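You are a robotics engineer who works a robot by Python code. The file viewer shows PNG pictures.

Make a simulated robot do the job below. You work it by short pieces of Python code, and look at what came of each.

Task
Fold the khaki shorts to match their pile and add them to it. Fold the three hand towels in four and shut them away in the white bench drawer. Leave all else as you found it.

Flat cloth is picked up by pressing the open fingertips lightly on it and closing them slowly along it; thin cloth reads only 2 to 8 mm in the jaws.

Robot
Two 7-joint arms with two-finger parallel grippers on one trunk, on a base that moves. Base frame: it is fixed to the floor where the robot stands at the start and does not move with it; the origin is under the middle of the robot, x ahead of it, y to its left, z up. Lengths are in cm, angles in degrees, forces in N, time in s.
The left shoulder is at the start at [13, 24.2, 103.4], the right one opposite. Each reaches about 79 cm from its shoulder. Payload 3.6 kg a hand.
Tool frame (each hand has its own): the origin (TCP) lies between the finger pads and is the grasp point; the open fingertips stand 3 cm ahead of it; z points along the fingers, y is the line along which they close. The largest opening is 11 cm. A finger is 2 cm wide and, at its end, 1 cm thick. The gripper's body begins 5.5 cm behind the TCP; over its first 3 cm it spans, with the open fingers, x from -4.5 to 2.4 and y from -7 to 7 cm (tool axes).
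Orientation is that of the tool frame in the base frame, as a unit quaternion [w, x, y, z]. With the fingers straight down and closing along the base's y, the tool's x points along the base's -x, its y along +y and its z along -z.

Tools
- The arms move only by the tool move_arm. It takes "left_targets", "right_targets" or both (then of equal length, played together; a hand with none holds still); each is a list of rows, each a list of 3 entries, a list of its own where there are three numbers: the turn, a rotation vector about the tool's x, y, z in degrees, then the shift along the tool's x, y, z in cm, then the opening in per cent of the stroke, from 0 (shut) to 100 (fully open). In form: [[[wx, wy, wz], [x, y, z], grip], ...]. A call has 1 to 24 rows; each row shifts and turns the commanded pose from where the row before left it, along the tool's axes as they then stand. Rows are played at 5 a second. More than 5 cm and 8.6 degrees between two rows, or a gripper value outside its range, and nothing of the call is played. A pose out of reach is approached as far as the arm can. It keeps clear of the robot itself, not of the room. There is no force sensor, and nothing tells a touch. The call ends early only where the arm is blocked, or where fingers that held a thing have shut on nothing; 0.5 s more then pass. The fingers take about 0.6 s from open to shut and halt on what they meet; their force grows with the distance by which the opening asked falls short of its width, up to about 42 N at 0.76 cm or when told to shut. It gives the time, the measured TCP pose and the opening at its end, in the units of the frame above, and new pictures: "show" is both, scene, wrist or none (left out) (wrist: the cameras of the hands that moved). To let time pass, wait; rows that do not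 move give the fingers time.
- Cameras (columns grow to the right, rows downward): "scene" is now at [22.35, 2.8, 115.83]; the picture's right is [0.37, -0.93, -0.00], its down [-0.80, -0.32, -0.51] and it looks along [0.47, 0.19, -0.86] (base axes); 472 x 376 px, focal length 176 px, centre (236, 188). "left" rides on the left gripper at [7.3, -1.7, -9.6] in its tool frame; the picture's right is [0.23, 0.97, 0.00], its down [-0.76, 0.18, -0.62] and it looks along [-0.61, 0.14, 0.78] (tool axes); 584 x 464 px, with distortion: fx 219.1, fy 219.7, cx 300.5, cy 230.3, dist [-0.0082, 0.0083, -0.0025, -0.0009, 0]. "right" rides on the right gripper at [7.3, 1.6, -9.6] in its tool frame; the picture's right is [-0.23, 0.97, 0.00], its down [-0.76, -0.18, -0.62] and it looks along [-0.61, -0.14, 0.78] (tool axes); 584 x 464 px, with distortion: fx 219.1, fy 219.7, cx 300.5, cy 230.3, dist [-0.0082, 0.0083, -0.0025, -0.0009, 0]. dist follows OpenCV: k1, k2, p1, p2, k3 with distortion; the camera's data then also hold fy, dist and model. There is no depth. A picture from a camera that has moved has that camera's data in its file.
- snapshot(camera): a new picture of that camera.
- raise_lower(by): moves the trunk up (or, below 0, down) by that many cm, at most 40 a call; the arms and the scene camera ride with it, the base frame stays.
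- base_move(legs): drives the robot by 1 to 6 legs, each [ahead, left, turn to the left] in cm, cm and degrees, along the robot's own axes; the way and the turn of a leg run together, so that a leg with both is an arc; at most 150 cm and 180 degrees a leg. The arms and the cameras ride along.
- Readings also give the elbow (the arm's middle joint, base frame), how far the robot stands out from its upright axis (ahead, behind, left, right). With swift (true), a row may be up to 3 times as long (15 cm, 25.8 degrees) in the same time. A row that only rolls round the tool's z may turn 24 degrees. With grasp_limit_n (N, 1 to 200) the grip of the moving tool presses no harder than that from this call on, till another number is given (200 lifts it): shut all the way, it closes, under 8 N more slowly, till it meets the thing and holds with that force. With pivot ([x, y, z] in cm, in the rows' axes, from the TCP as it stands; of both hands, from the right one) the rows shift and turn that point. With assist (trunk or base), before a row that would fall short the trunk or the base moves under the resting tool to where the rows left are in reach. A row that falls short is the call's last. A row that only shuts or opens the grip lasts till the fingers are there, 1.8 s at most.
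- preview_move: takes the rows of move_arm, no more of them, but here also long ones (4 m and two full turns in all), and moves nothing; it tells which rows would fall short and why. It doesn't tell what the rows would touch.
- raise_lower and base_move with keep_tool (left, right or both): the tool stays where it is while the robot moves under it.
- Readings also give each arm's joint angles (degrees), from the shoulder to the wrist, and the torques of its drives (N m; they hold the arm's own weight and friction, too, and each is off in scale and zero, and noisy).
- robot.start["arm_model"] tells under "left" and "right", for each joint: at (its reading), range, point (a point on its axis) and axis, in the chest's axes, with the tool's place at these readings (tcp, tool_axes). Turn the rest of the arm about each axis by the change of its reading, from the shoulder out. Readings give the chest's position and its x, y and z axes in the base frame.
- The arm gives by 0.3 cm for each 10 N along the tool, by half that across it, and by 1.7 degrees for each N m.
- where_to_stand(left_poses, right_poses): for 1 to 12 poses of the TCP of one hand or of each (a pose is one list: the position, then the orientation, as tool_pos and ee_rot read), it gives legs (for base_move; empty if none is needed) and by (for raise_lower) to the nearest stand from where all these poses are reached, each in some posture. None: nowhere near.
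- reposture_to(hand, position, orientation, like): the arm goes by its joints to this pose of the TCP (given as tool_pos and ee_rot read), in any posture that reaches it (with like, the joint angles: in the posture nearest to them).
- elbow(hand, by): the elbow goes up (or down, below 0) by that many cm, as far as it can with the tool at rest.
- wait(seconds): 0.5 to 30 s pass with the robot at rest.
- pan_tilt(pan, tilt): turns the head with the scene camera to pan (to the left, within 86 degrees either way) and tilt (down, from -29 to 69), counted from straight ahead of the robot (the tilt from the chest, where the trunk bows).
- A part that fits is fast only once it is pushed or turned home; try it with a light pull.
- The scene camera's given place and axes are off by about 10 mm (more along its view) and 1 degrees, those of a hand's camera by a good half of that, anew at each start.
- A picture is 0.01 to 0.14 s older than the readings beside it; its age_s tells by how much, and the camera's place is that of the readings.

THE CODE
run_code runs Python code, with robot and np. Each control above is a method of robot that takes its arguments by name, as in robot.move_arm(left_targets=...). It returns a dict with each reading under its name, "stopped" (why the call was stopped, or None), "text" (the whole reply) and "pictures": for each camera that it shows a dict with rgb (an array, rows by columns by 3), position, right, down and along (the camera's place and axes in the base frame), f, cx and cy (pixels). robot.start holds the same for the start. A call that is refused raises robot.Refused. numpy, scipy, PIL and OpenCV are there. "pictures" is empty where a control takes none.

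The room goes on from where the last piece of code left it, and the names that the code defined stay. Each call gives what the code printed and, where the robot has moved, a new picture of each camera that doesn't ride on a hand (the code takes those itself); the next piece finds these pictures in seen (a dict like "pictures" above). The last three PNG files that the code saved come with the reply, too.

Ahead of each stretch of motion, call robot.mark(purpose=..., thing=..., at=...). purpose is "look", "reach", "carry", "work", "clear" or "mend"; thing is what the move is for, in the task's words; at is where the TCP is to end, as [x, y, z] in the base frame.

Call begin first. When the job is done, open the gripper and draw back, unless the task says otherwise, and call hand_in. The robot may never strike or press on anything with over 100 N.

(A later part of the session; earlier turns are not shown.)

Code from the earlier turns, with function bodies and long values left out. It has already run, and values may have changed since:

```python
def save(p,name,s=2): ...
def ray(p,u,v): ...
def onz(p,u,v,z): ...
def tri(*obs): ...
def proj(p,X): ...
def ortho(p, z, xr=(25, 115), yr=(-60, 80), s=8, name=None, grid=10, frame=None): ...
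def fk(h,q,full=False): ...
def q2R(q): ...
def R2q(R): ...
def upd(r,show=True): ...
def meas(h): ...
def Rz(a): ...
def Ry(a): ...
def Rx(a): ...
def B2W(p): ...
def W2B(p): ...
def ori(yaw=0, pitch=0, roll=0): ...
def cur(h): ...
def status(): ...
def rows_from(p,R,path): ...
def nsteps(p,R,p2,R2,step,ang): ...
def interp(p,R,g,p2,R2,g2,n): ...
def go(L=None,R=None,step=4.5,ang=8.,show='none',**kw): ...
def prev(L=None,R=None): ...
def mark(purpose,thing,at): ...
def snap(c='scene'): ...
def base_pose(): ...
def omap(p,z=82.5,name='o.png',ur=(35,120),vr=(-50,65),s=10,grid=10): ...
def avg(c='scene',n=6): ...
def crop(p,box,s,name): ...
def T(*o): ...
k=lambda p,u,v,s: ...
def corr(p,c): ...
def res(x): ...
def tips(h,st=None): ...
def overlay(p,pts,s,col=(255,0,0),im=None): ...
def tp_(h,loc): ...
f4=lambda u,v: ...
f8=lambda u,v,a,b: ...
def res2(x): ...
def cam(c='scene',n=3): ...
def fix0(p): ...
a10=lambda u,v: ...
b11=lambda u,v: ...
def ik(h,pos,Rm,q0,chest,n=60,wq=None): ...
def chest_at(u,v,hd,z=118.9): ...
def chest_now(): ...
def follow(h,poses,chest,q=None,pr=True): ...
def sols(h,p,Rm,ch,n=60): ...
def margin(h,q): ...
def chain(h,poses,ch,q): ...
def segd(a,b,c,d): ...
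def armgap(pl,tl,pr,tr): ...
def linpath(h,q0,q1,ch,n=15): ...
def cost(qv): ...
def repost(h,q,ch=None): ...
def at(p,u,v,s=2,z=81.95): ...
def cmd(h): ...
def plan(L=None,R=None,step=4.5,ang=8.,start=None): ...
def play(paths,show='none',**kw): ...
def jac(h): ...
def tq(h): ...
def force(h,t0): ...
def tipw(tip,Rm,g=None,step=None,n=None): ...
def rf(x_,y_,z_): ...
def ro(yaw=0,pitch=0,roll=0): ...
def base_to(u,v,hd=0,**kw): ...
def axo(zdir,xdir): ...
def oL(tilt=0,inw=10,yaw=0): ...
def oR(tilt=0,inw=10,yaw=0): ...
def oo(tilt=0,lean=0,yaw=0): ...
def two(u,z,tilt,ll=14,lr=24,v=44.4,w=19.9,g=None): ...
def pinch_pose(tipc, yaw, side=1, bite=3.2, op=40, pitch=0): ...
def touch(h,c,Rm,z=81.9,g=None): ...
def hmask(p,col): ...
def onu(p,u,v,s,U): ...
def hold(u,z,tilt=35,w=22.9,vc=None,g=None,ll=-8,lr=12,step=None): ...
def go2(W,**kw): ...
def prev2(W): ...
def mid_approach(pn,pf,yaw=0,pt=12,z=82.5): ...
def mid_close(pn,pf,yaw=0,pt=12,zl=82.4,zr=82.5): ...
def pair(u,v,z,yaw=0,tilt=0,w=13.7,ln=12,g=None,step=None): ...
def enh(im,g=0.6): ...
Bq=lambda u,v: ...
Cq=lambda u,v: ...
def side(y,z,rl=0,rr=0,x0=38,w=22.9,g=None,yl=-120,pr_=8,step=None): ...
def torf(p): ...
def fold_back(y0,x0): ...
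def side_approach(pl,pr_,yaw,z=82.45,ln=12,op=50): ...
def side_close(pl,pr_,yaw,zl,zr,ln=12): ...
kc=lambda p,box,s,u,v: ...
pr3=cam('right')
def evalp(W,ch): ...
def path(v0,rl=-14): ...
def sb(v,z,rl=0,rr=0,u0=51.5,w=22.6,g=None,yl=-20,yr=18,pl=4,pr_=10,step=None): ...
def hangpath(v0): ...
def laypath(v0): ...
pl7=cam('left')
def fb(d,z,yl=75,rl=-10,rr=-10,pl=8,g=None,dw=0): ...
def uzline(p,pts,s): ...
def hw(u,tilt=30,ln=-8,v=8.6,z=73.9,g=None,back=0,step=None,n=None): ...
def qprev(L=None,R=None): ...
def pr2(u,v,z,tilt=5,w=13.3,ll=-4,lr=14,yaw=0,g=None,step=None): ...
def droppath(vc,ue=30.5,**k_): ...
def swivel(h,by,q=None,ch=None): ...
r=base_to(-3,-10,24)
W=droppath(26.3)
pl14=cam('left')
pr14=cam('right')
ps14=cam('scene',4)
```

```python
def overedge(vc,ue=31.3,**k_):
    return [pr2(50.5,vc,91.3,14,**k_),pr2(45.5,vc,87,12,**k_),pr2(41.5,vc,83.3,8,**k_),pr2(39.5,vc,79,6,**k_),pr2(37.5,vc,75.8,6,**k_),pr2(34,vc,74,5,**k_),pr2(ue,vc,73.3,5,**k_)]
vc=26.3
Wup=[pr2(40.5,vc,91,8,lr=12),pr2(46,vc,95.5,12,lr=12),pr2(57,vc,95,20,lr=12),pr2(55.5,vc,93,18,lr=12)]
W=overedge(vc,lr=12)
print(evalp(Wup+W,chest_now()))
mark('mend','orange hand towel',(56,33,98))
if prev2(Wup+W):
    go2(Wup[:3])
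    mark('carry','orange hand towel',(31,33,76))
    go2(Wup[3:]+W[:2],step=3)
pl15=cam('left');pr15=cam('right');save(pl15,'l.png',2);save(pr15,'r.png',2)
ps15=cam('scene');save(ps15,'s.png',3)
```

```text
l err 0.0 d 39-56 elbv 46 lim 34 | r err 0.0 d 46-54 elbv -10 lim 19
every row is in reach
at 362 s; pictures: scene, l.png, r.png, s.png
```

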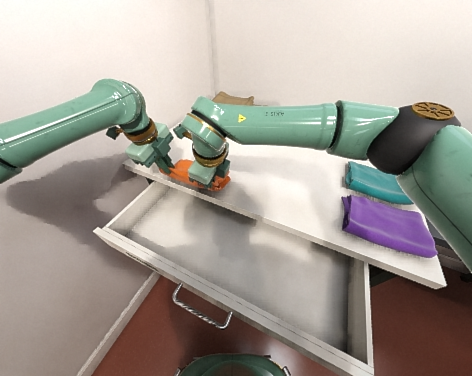

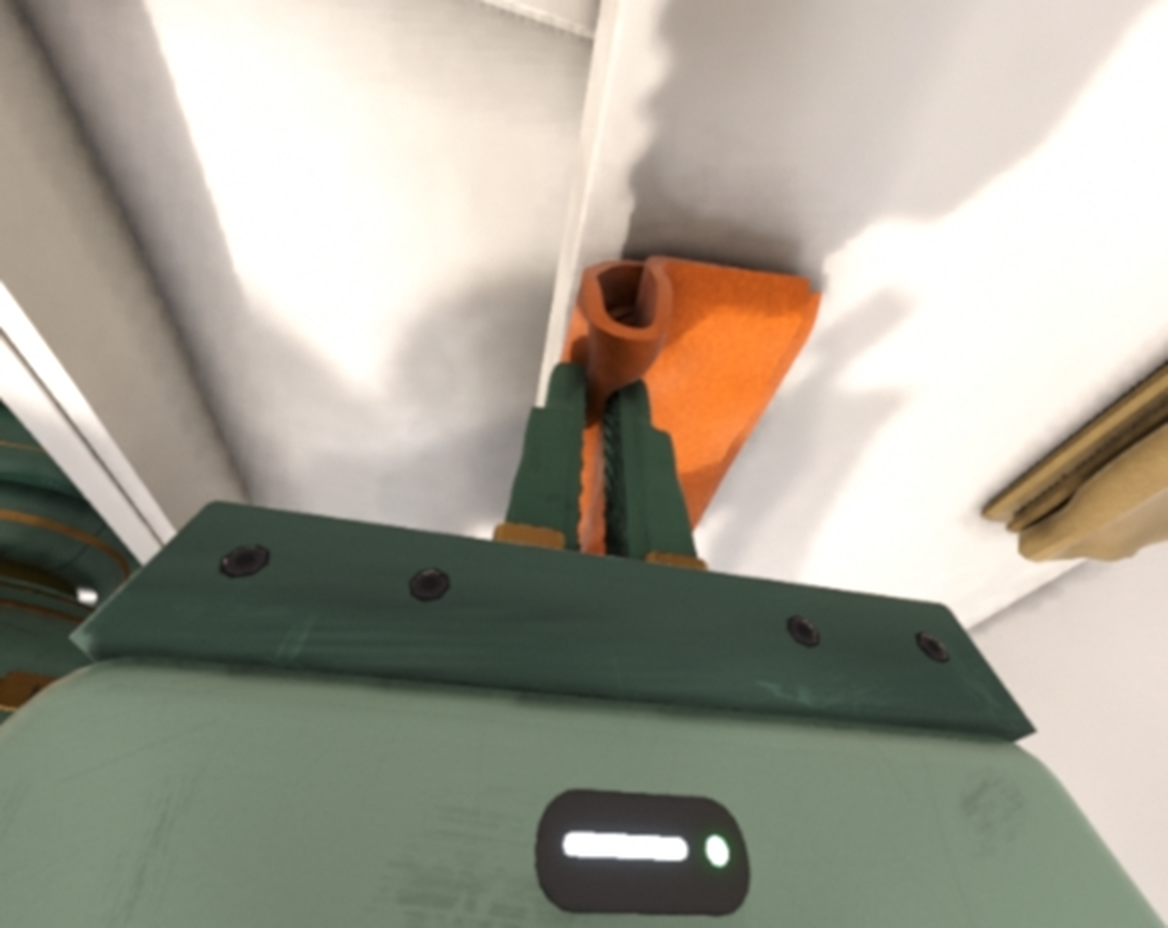

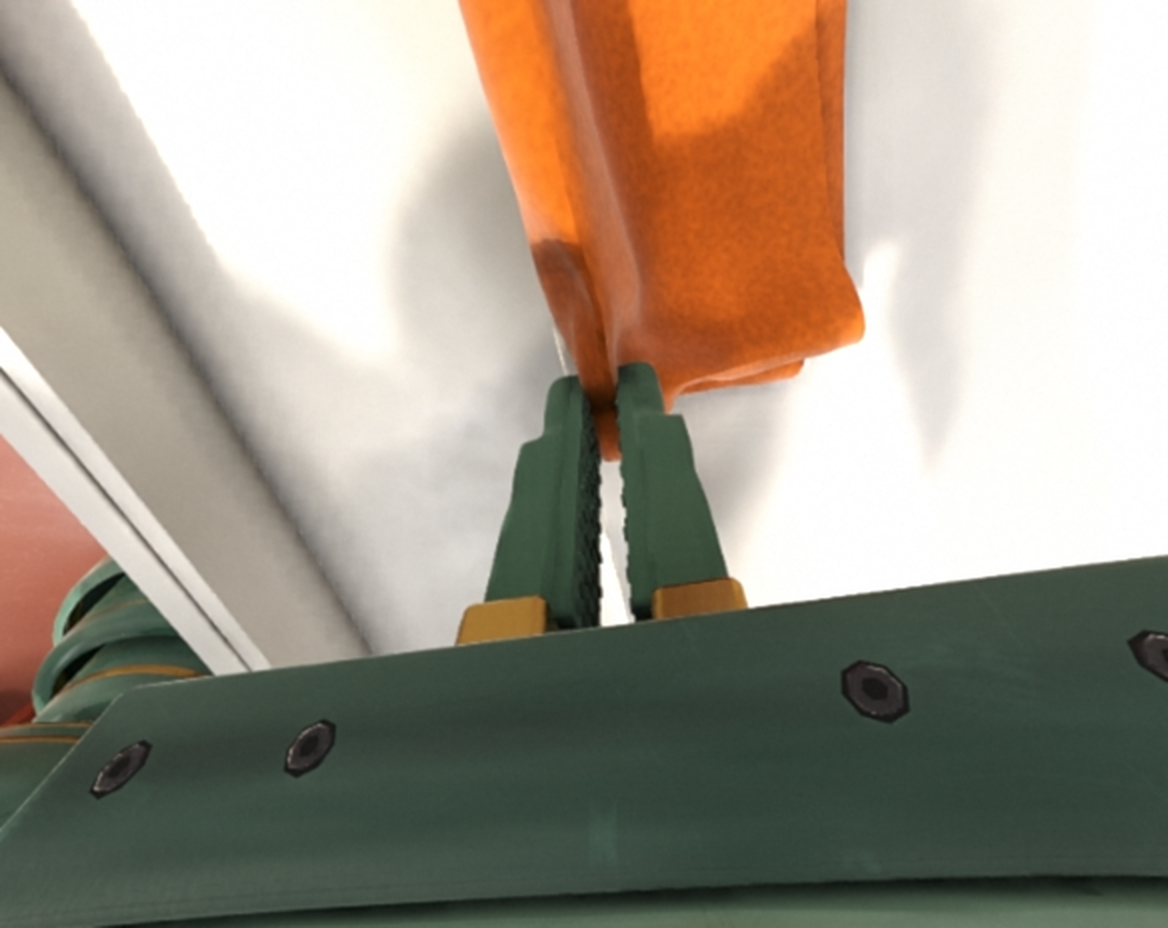

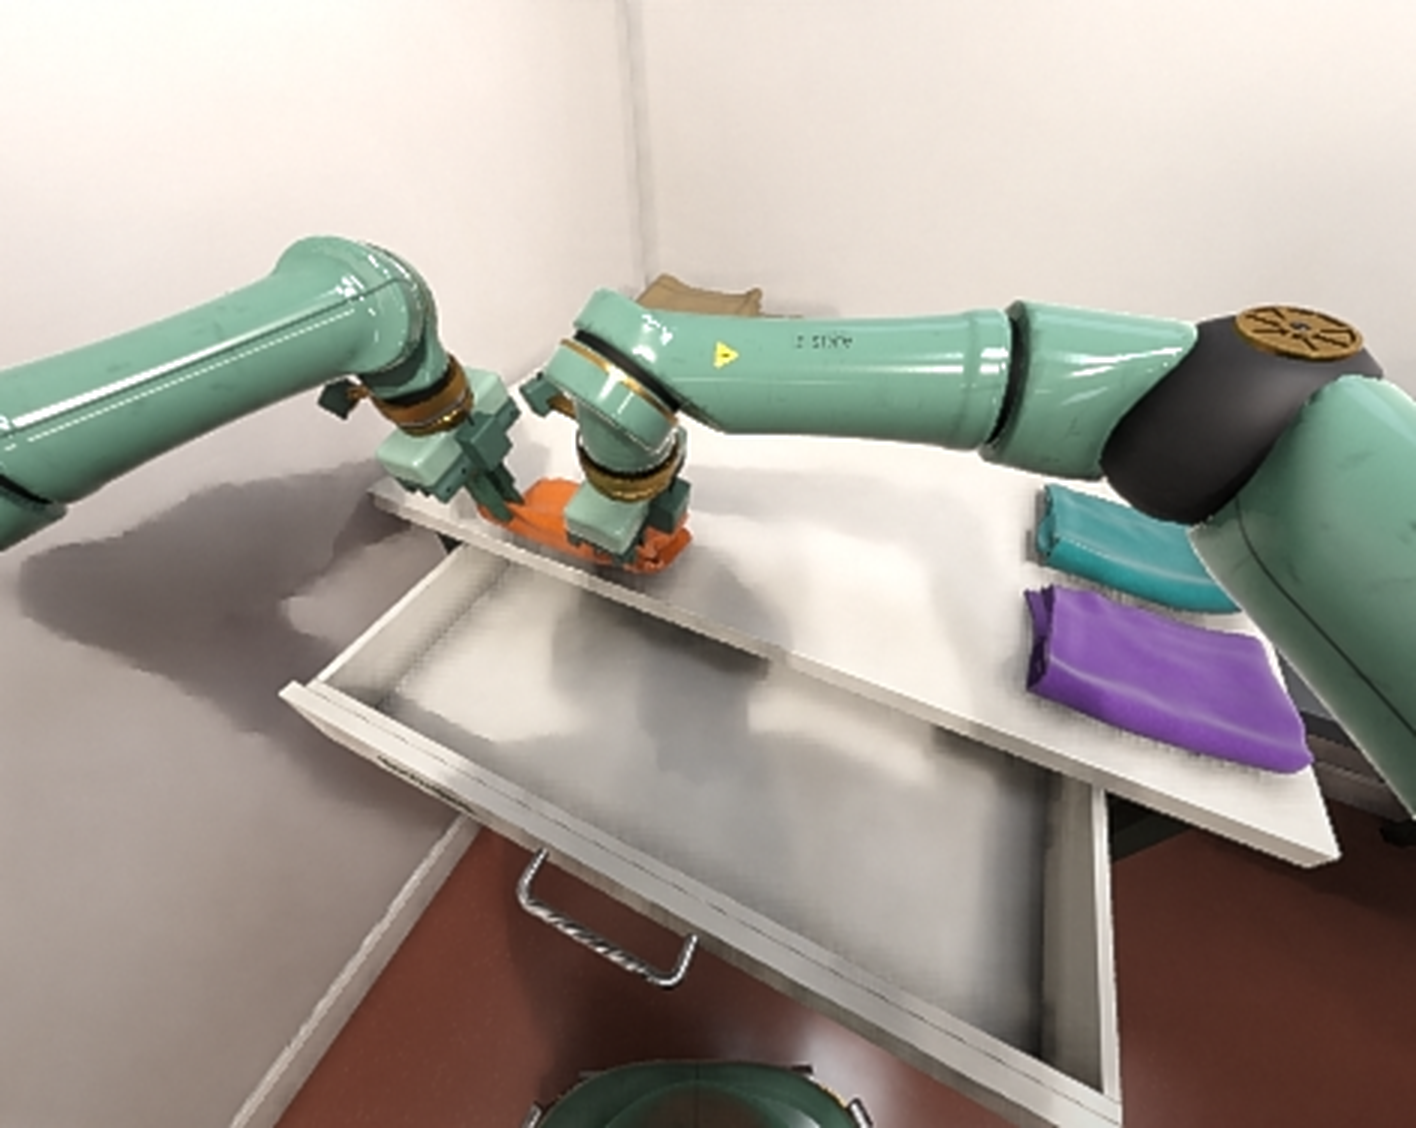

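```python
r=go2(W[2:],step=3.5)
status()
pl16=cam('left');pr16=cam('right');save(pl16,'l.png',2);save(pr16,'r.png',2)
ps16=cam('scene');save(ps16,'s.png',3)
```

```text
left p [31.06 33.21 76.28] z [ 0.09 -0.07 -0.99] y [1.   0.   0.09] w 0.84 q [78.1, 56.1, -82.1, 110.2, 99.1, -89.9, -33.8] elb [  3.36  46.33 100.19]
right p [31.06 18.96 76.22] z [ 0.08  0.21 -0.97] y [ 1.   -0.    0.08] w 0.7 q [90.9, -4.0, -102.3, 91.6, -139.9, 85.5, 10.4] elb [ 42.23 -10.31 100.81]
base [-2.9  -9.68] 24.6 chest [  5.4   -5.96 109.05] out [55.0, 29.0, 55.0, 30.0] t 364.7
at 365 s; pictures: scene, l.png, r.png, s.png
```

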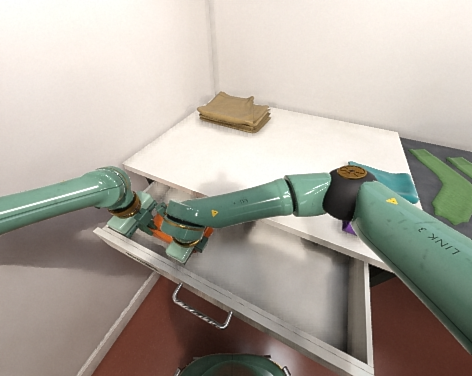

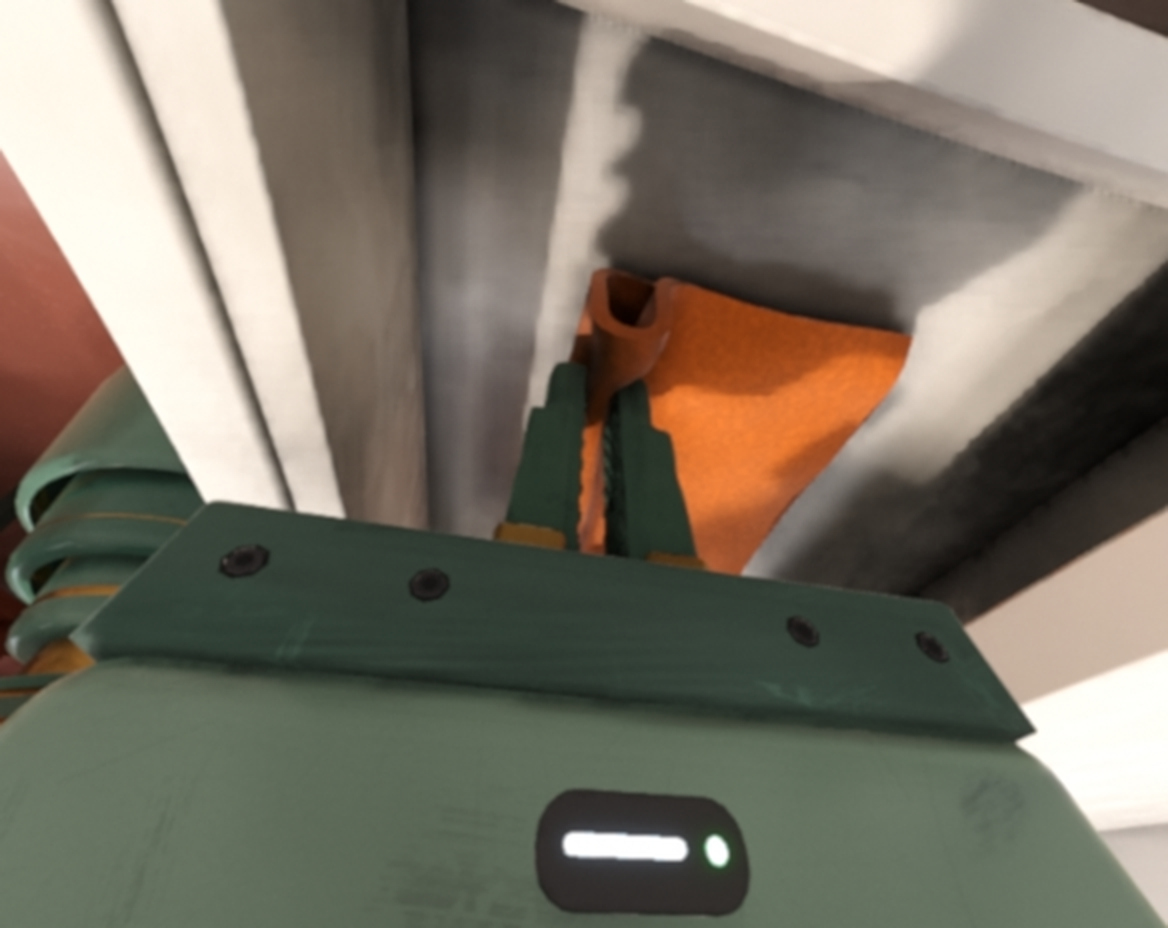

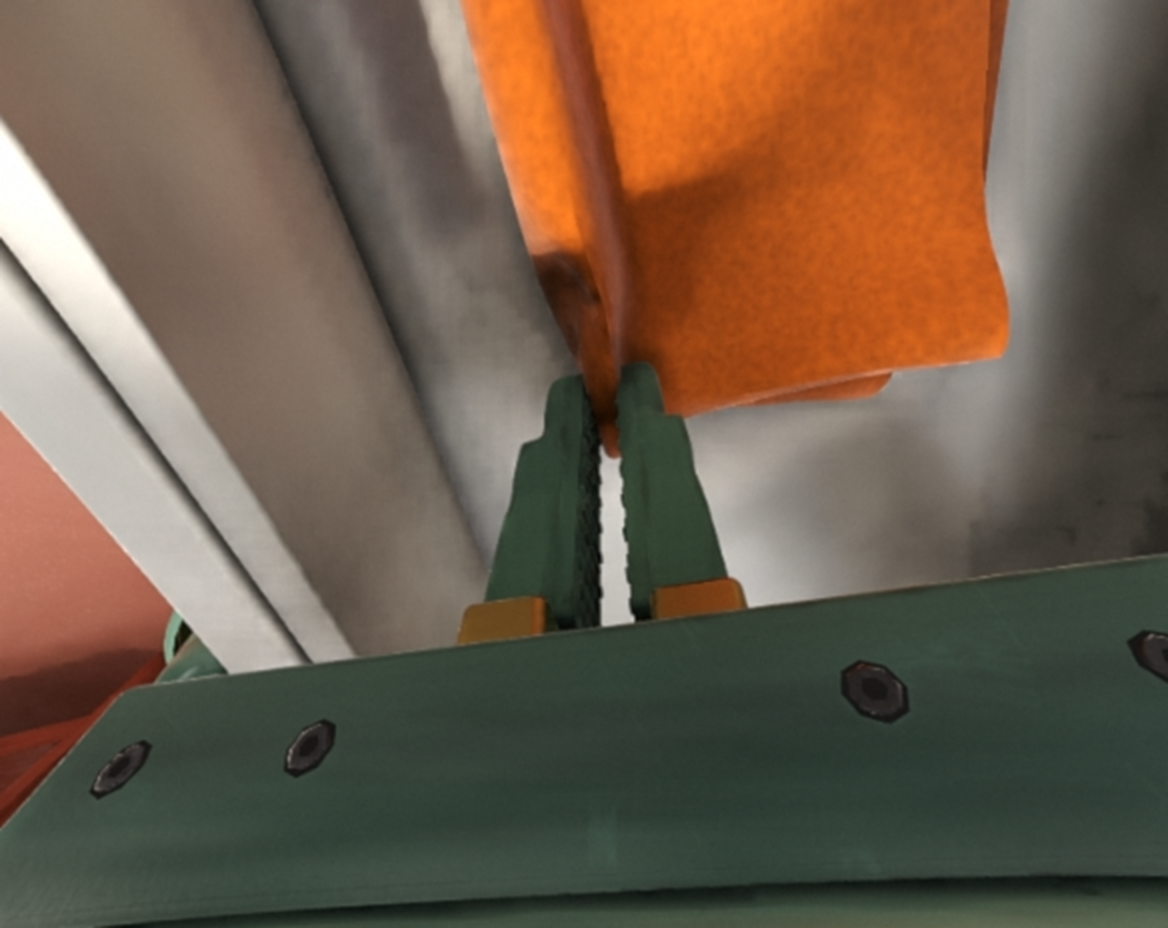

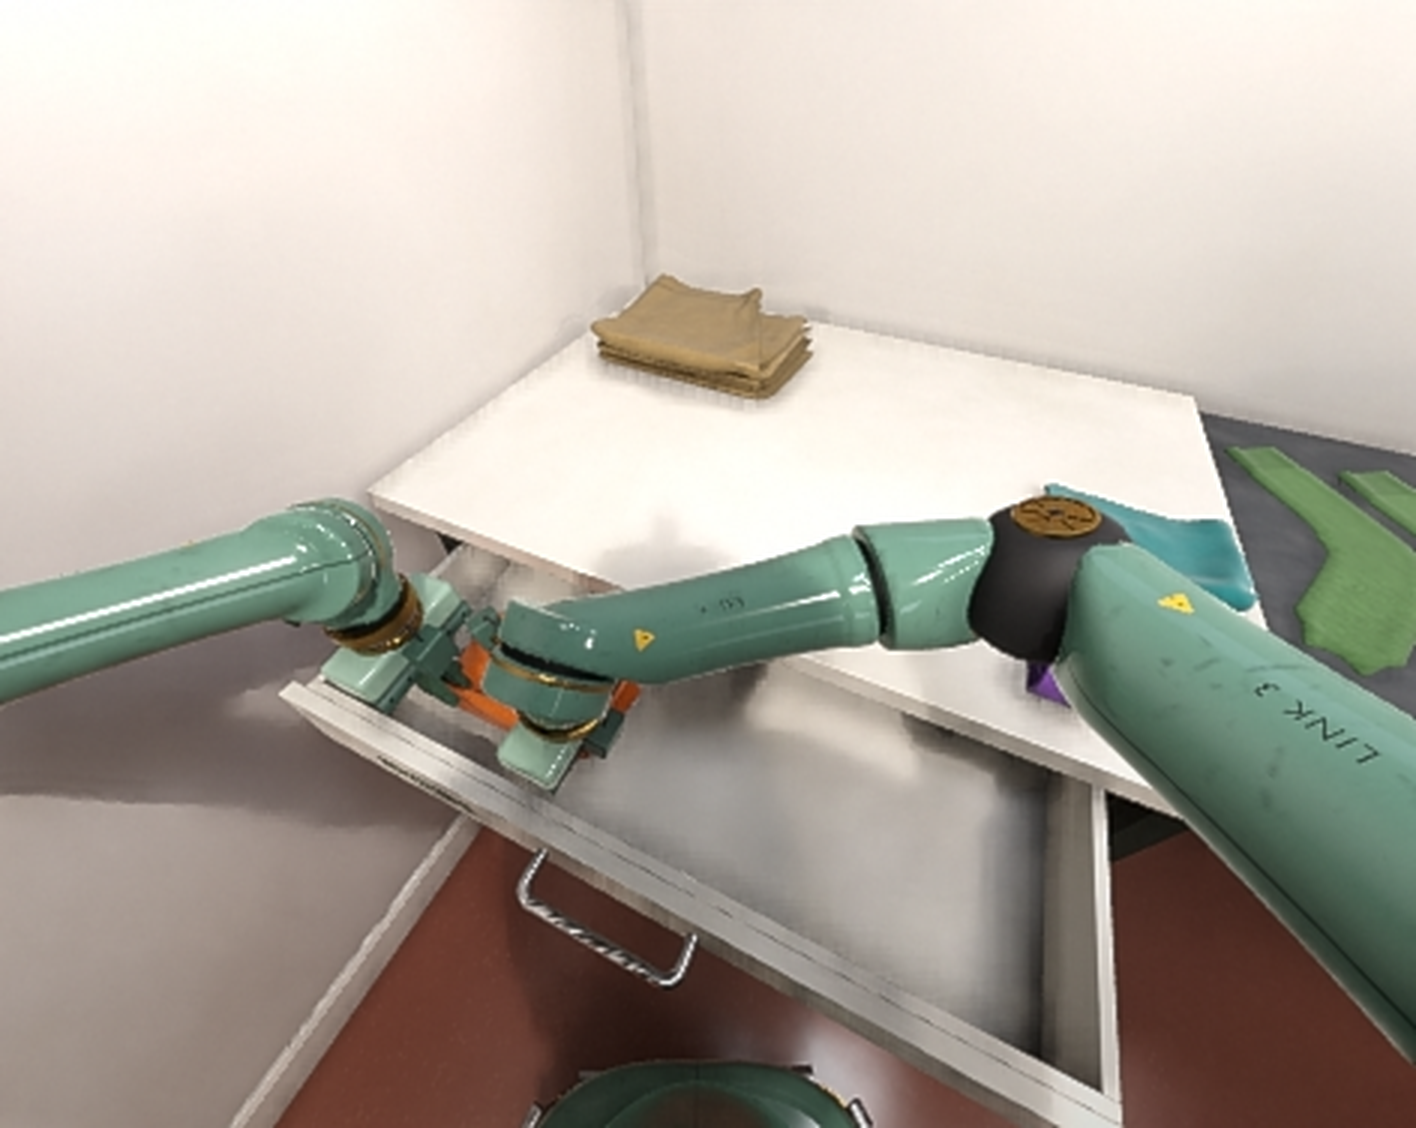

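```python
for z in (70.7,71.5,72.5,73.5):
    print(z,'lower',at(pr16,885,388,2,z).round(1),'top',at(pr16,1005,352,2,z).round(1),'lower far edge',at(pr16,1006,10,2,z).round(1),'top far edge',at(pr16,988,10,2,z).round(1),at(pr16,987,200,2,z).round(1),'L',at(pl16,910,336,2,z).round(1))
for z in (81.9,82.7,83.7,84.7):
    print(z,'lower',at(pr15,800,372,2,z).round(1),'top',at(pr15,862,335,2,z).round(1),'lower far edge',at(pr15,846,10,2,z).round(1))
enh(crop(pr16,(320,120,540,240),5,'c1.png'),1.0).save('c1.png')
```

```text
70.7 lower [40.9 16.9 70.7] top [44.9 17.2 70.7] lower far edge [43.1 26.3 70.7] top far edge [42.7 26.4 70.7] [43.5 22.1 70.7] L [43.  35.9 70.7]
71.5 lower [40.3 17.2 71.5] top [44.2 17.5 71.5] lower far edge [42.5 26.1 71.5] top far edge [42.1 26.2 71.5] [42.8 22.2 71.5] L [42.2 36.2 71.5]
72.5 lower [39.7 17.7 72.5] top [43.2 18.  72.5] lower far edge [41.7 25.9 72.5] top far edge [41.3 26.  72.5] [42.  22.2 72.5] L [41.2 36.5 72.5]
73.5 lower [39.  18.1 73.5] top [42.3 18.4 73.5] lower far edge [40.9 25.7 73.5] top far edge [40.5 25.8 73.5] [41.2 22.3 73.5] L [40.2 36.9 73.5]
81.9 lower [54.3 16.9 81.9] top [57.1 17.8 81.9] lower far edge [56.  28.2 81.9]
82.7 lower [53.8 17.2 82.7] top [56.5 18.1 82.7] lower far edge [55.5 28.  82.7]
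83.7 lower [53.2 17.6 83.7] top [55.8 18.4 83.7] lower far edge [54.8 27.7 83.7]
84.7 lower [52.6 18.  84.7] top [55.  18.8 84.7] lower far edge [54.  27.5 84.7]
at 365 s; pictures: c1.png
```

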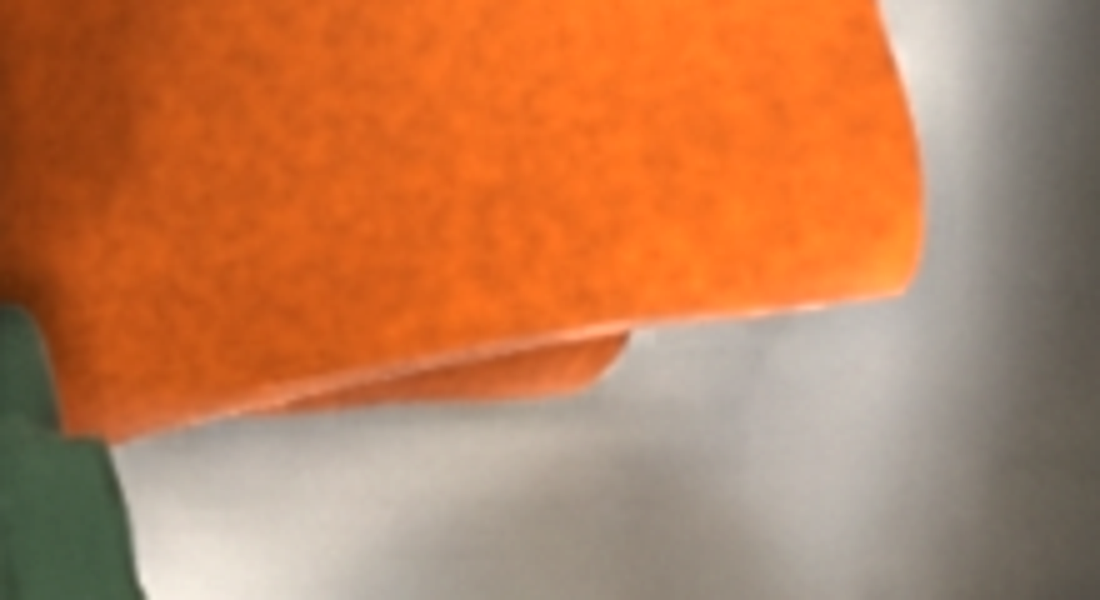

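```python
mark('clear','orange hand towel',(33,28,93))
W=[((None,None,32,None,3),(None,None,32,None,3)),pr2(31,26.3,79,4,lr=12),pr2(37,22,87,8,ll=-8,lr=12,g=45),pr2(44,17,92,15,w=13.6,ll=-10,lr=12,g=45,yaw=12)]
if prev2(W): go2(W)
status()
pl17=cam('left');pr17=cam('right');save(pl17,'l.png',2)
ps17=cam('scene',4);save(ps17,'s.png',3)
enh(crop(ps17,(125,175,235,270),10,'c3.png'),0.9).save('c3.png')
```

```text
every row is in reach
left p [41.79 24.04 94.84] z [ 0.28 -0.12 -0.95] y [0.95 0.2  0.26] w 4.99 q [101.8, 38.9, -78.3, 106.6, 115.7, -100.5, -5.4] elb [ 13.61  43.45 107.79]
right p [44.78  9.57 94.82] z [ 0.2   0.26 -0.94] y [0.95 0.2  0.26] w 4.95 q [114.4, 22.8, -93.1, 108.2, -125.1, 92.7, -19.8] elb [ 47.89 -23.52 113.49]
base [-2.9  -9.68] 24.6 chest [  5.43  -5.94 108.89] out [59.0, 29.0, 48.0, 40.0] t 372.8
at 373 s; pictures: scene, l.png, s.png, c3.png
```

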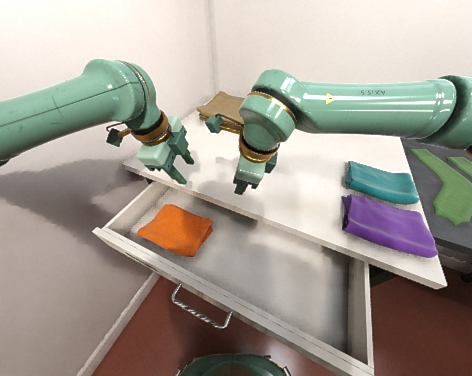

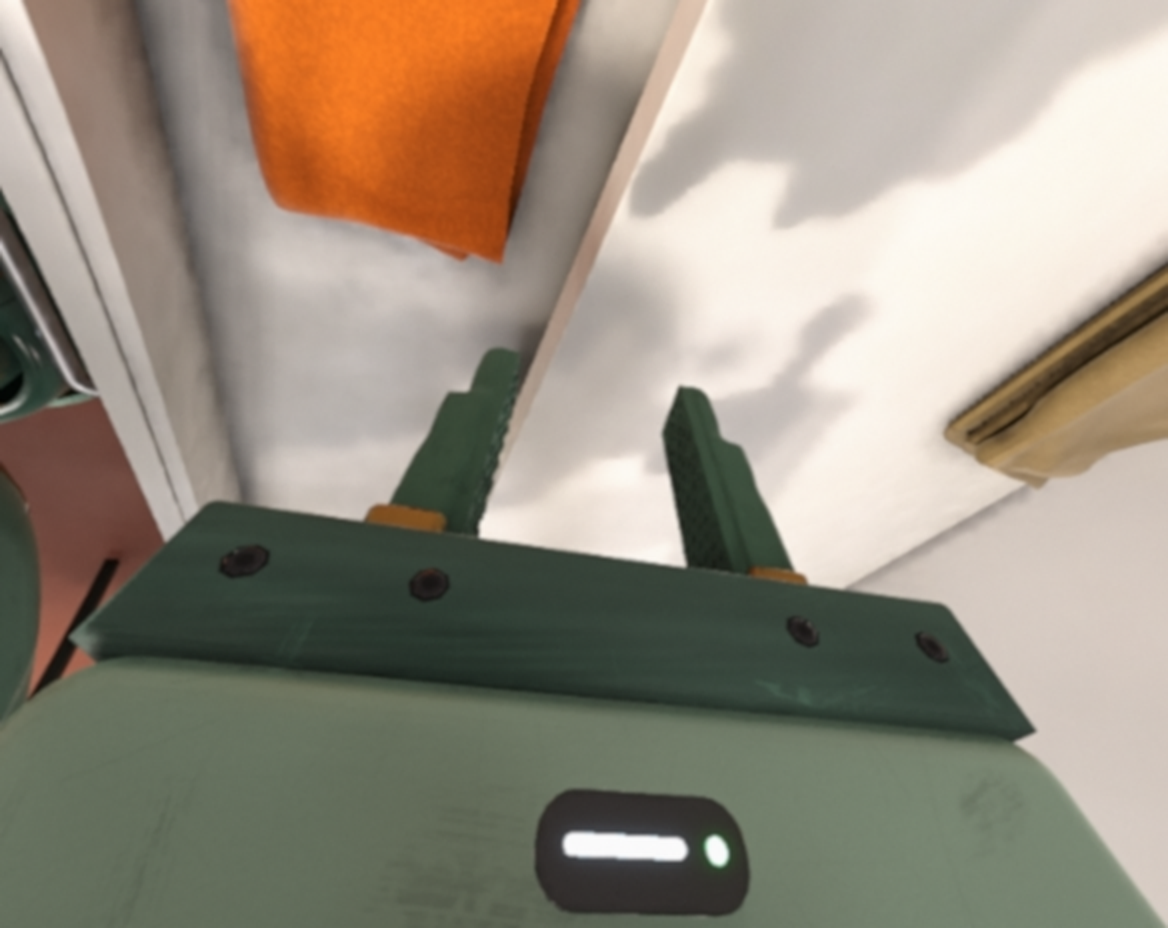

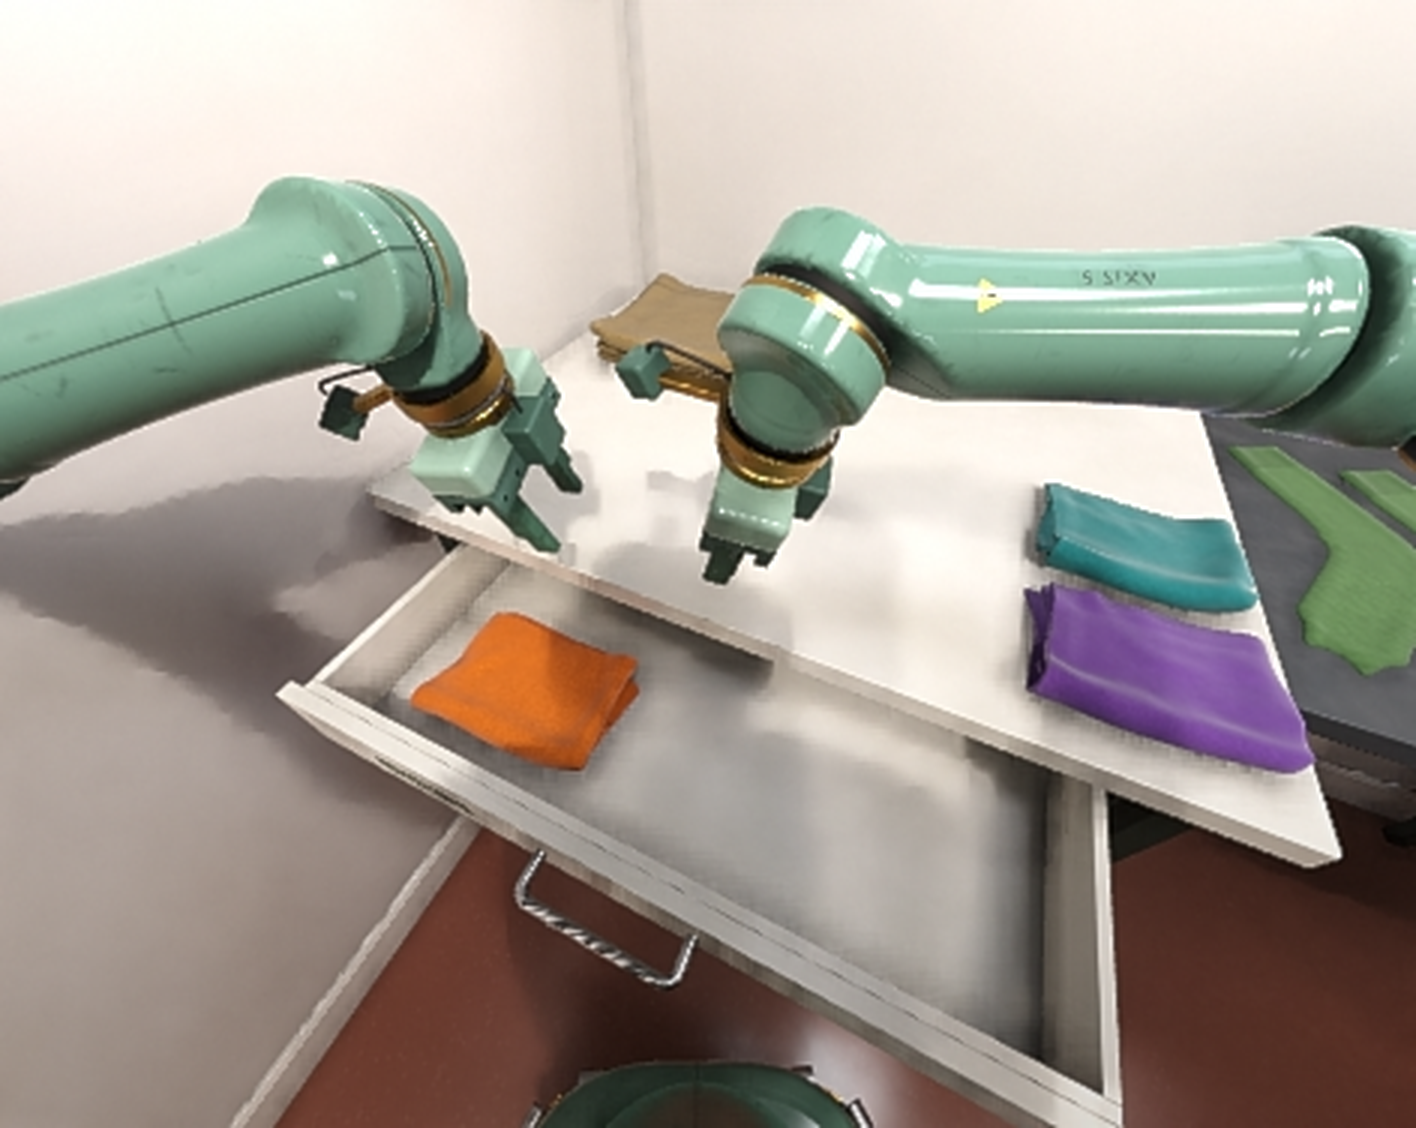

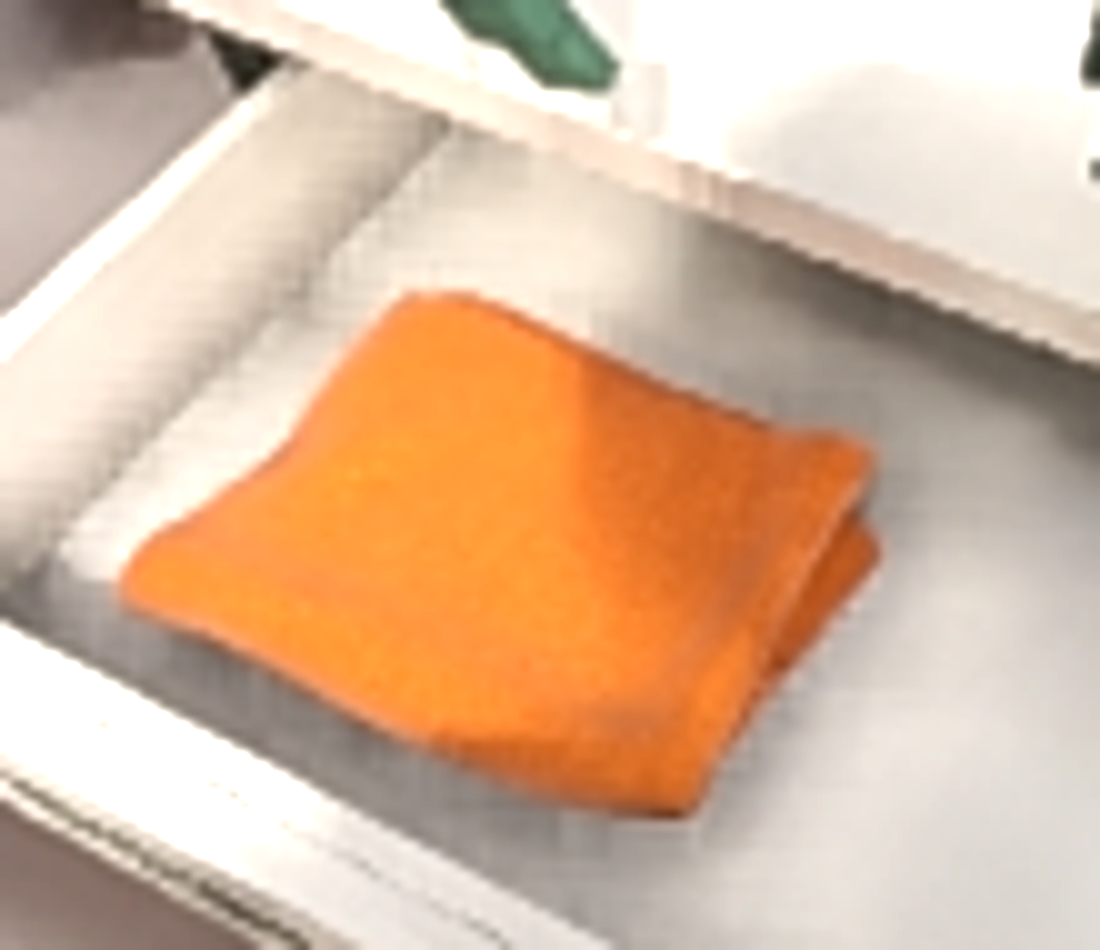

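```python
for bp in [(-3,-10,0),(-3,-13,0),(-3,-10,-4),(-3,-15,4)]:
  for z in (109,):
    ch=chest_at(*bp,z);print(bp,z)
    pu=[pr2(48.5,-27.5,82.4,35,ll=-8,lr=10),pr2(50,-22,95,15,ll=-8,lr=10),pr2(56,6,95,18,lr=12)]+overedge(6.3,lr=12)
    te=[pr2(65,-27.5,82.4,35,ll=-8,lr=10),pr2(63,-22,95,22,ll=-8,lr=10),pr2(57,-14,95,18,ll=-8,lr=10)]+overedge(-14,ll=-8,lr=10)
    print('  purple',evalp(pu,ch));print('  teal  ',evalp(te,ch))
```

```text
(-3, -10, 0) 109
  purple l err 0.0 d 25-46 elbv 42 lim 2 | r err 0.0 d 30-51 elbv -31 lim 11
  teal   l err 0.0 d 31-55 elbv 25 lim 15 | r err 0.0 d 27-47 elbv -49 lim 6
(-3, -13, 0) 109
  purple l err 0.0 d 25-44 elbv 40 lim 3 | r err 0.0 d 29-53 elbv -31 lim 8
  teal   l err 0.0 d 30-54 elbv 25 lim 12 | r err 0.0 d 28-48 elbv -50 lim 9
(-3, -10, -4) 109
  purple l err 1.0 d 25-44 elbv 41 lim 2 | r err 0.0 d 31-53 elbv -31 lim 12
  teal   l err 0.0 d 30-54 elbv 25 lim 12 | r err 0.0 d 29-49 elbv -48 lim 10
(-3, -15, 4) 109
  purple l err 0.0 d 27-45 elbv 39 lim 6 | r err 0.0 d 28-52 elbv -31 lim 4
  teal   l err 0.0 d 30-55 elbv 25 lim 13 | r err 0.0 d 28-46 elbv -50 lim 8
at 373 s; pictures: none, as the robot has not moved
```

```python
mark('reach','purple hand towel',(47,-21,86))
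r=base_to(-5,-12,1.5);print(r['stopped'])
W=[pr2(44,-27,89,28,ll=-8,lr=10,w=14,g=48)]
if prev2(W): go2(W)
status()
ps18=cam('scene',4);save(ps18,'s.png',3)
pl18=cam('left');pr18=cam('right');save(pl18,'l.png',2);save(pr18,'r.png',2)
```

```text
None
every row is in reach
left p [ 42.59 -19.64  91.61] z [ 0.47 -0.13 -0.88] y [0.88 0.   0.47] w 5.3 q [107.2, 1.9, -92.7, 105.2, 95.0, -102.5, 43.6] elb [ 36.48  11.64 109.78]
right p [ 42.61 -34.56  91.61] z [ 0.46  0.18 -0.87] y [0.88 0.   0.47] w 5.26 q [113.7, 70.2, -100.9, 137.9, -135.6, 79.7, -40.7] elb [ 20.89 -63.8  110.11]
base [ -4.81 -11.76] 1.7 chest [  4.1  -11.73 108.91] out [52.0, 32.0, 30.0, 59.0] t 376.2
at 376 s; pictures: scene, s.png, l.png, r.png
```

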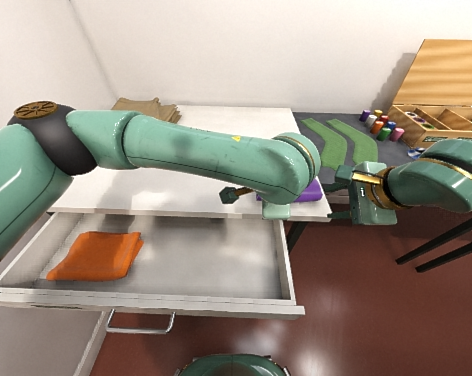

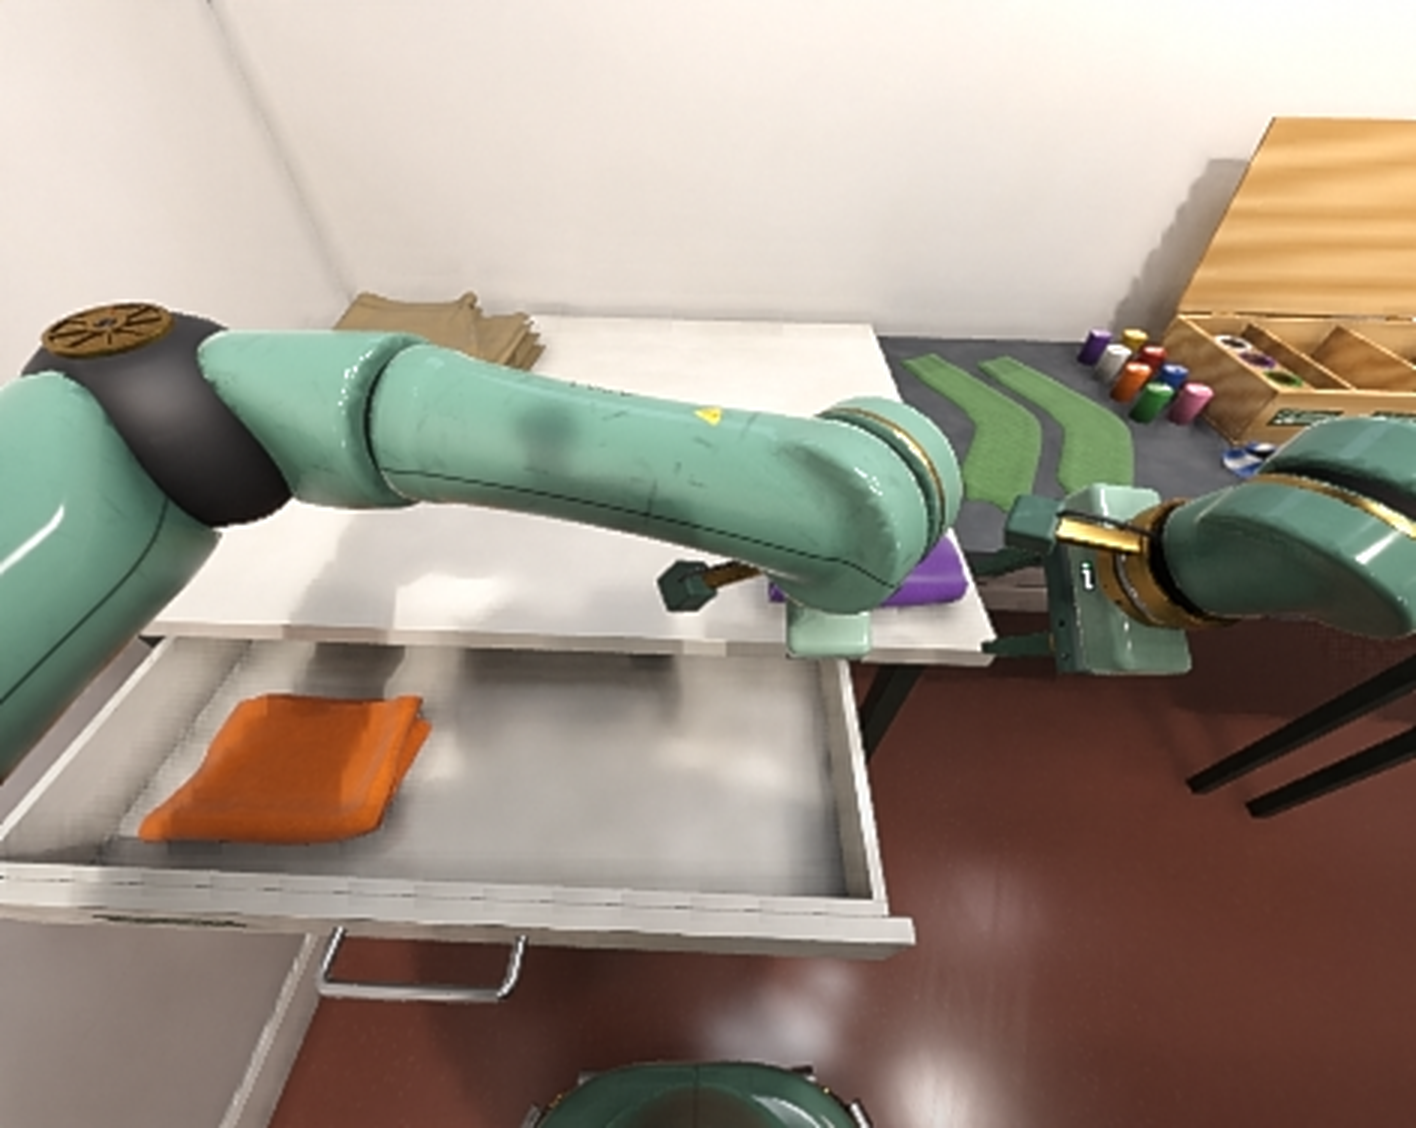

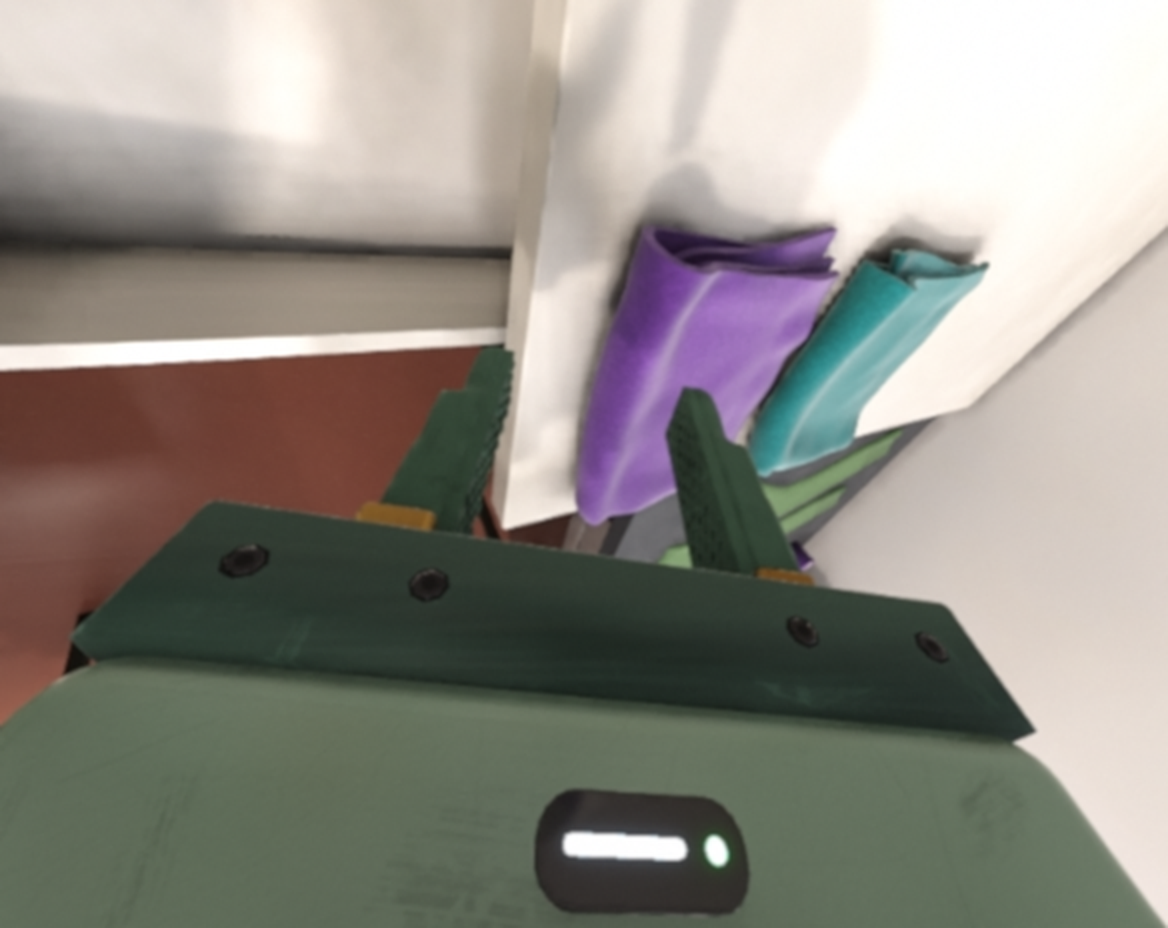

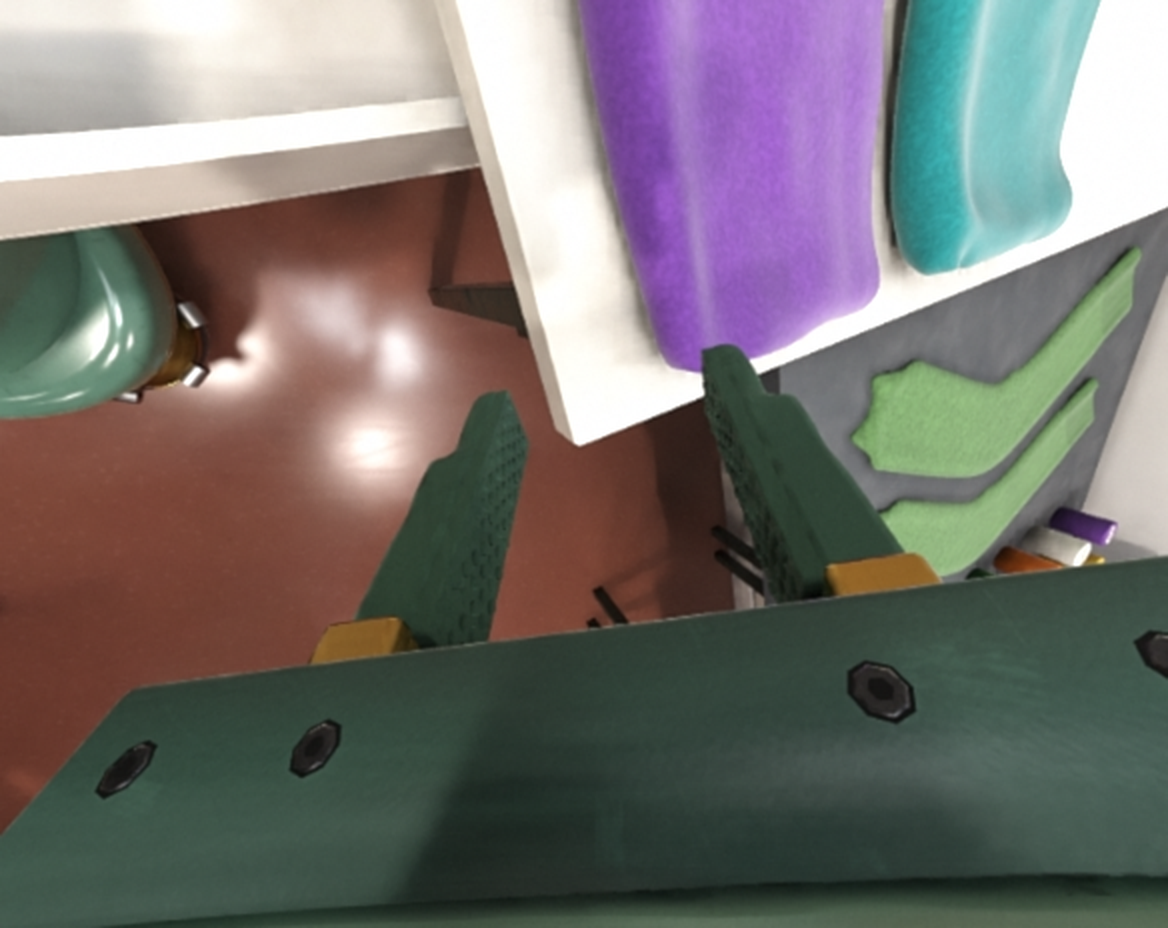

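```python
for z in (82.3,83):
    print(z,'L',[at(pl18,x,y,2,z)[:2].round(1) for x,y in [(645,228),(622,305),(596,400),(578,490)]],'R',[at(pr18,x,y,2,z)[:2].round(1) for x,y in [(581,5),(610,160),(645,320),(665,360)]])
# side profile of the open end: rays cut with the plane v=-18
def onv(p,x,y,v,s=2):
    a=at(p,x,y,s,80);b=at(p,x,y,s,90);t=(v-a[1])/(b[1]-a[1]);return (a+t*(b-a)).round(1)
print(T(k(pl18,690,267,2),k(pl7,420,207,2)))
for vv in (-17.5,-18.3):
    print(vv,[onv(pr3,x,y,vv) for x,y in [(87,455),(100,441),(140,434),(180,440),(100,471),(130,474),(200,476),(417,517),(417,474)]])
print([at(pl18,x,y,2,z).round(1) for x,y,z in [(836,228,82.1),(833,258,82.6),(837,274,83.1)]], at(pr18,878,290,2,83.8).round(1),at(pr18,690,370,2,83).round(1))
enh(crop(pl18,(300,90,510,200),6,'c1.png'),0.8).save('c1.png')
```

```text
82.3 L [array([ 48.9, -17.5]), array([ 48.9, -20.9]), array([ 48.9, -26.7]), array([ 49.6, -35.1])] R [array([ 48.7, -23.4]), array([ 48.8, -27.7]), array([ 49.2, -33.8]), array([ 49.9, -35.8])]
83 L [array([ 48.4, -17.2]), array([ 48.4, -20.5]), array([ 48.4, -26.1]), array([ 49.1, -34. ])] R [array([ 48.4, -23.7]), array([ 48.5, -27.8]), array([ 48.8, -33.6]), array([ 49.5, -35.6])]
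(array([ 47.95, -16.67,  86.71]), [0.26, 0.26])
-17.5 [array([ 48.9, -17.5,  84.9]), array([ 48.5, -17.5,  83.7]), array([ 49.1, -17.5,  82.5]), array([ 50.6, -17.5,  82.3]), array([ 50. , -17.5,  85.9]), array([ 50.9, -17.5,  85.8]), array([ 53. , -17.5,  85. ]), array([ 62.4, -17.5,  85.4]), array([ 61.5, -17.5,  81.2])]
-18.3 [array([ 48. , -18.3,  83.7]), array([ 47.5, -18.3,  82.4]), array([ 48.2, -18.3,  81.2]), array([ 49.8, -18.3,  81. ]), array([ 49.2, -18.3,  84.8]), array([ 50.1, -18.3,  84.6]), array([ 52.3, -18.3,  83.9]), array([ 62.2, -18.3,  84.2]), array([ 61.3, -18.3,  79.8])]
[array([ 61.1, -16.9,  82.1]), array([ 61.6, -18.2,  82.6]), array([ 62. , -18.8,  83.1])] [ 62.4 -35.8  83.8] [ 50.8 -36.5  83. ]
at 376 s; pictures: c1.png
```

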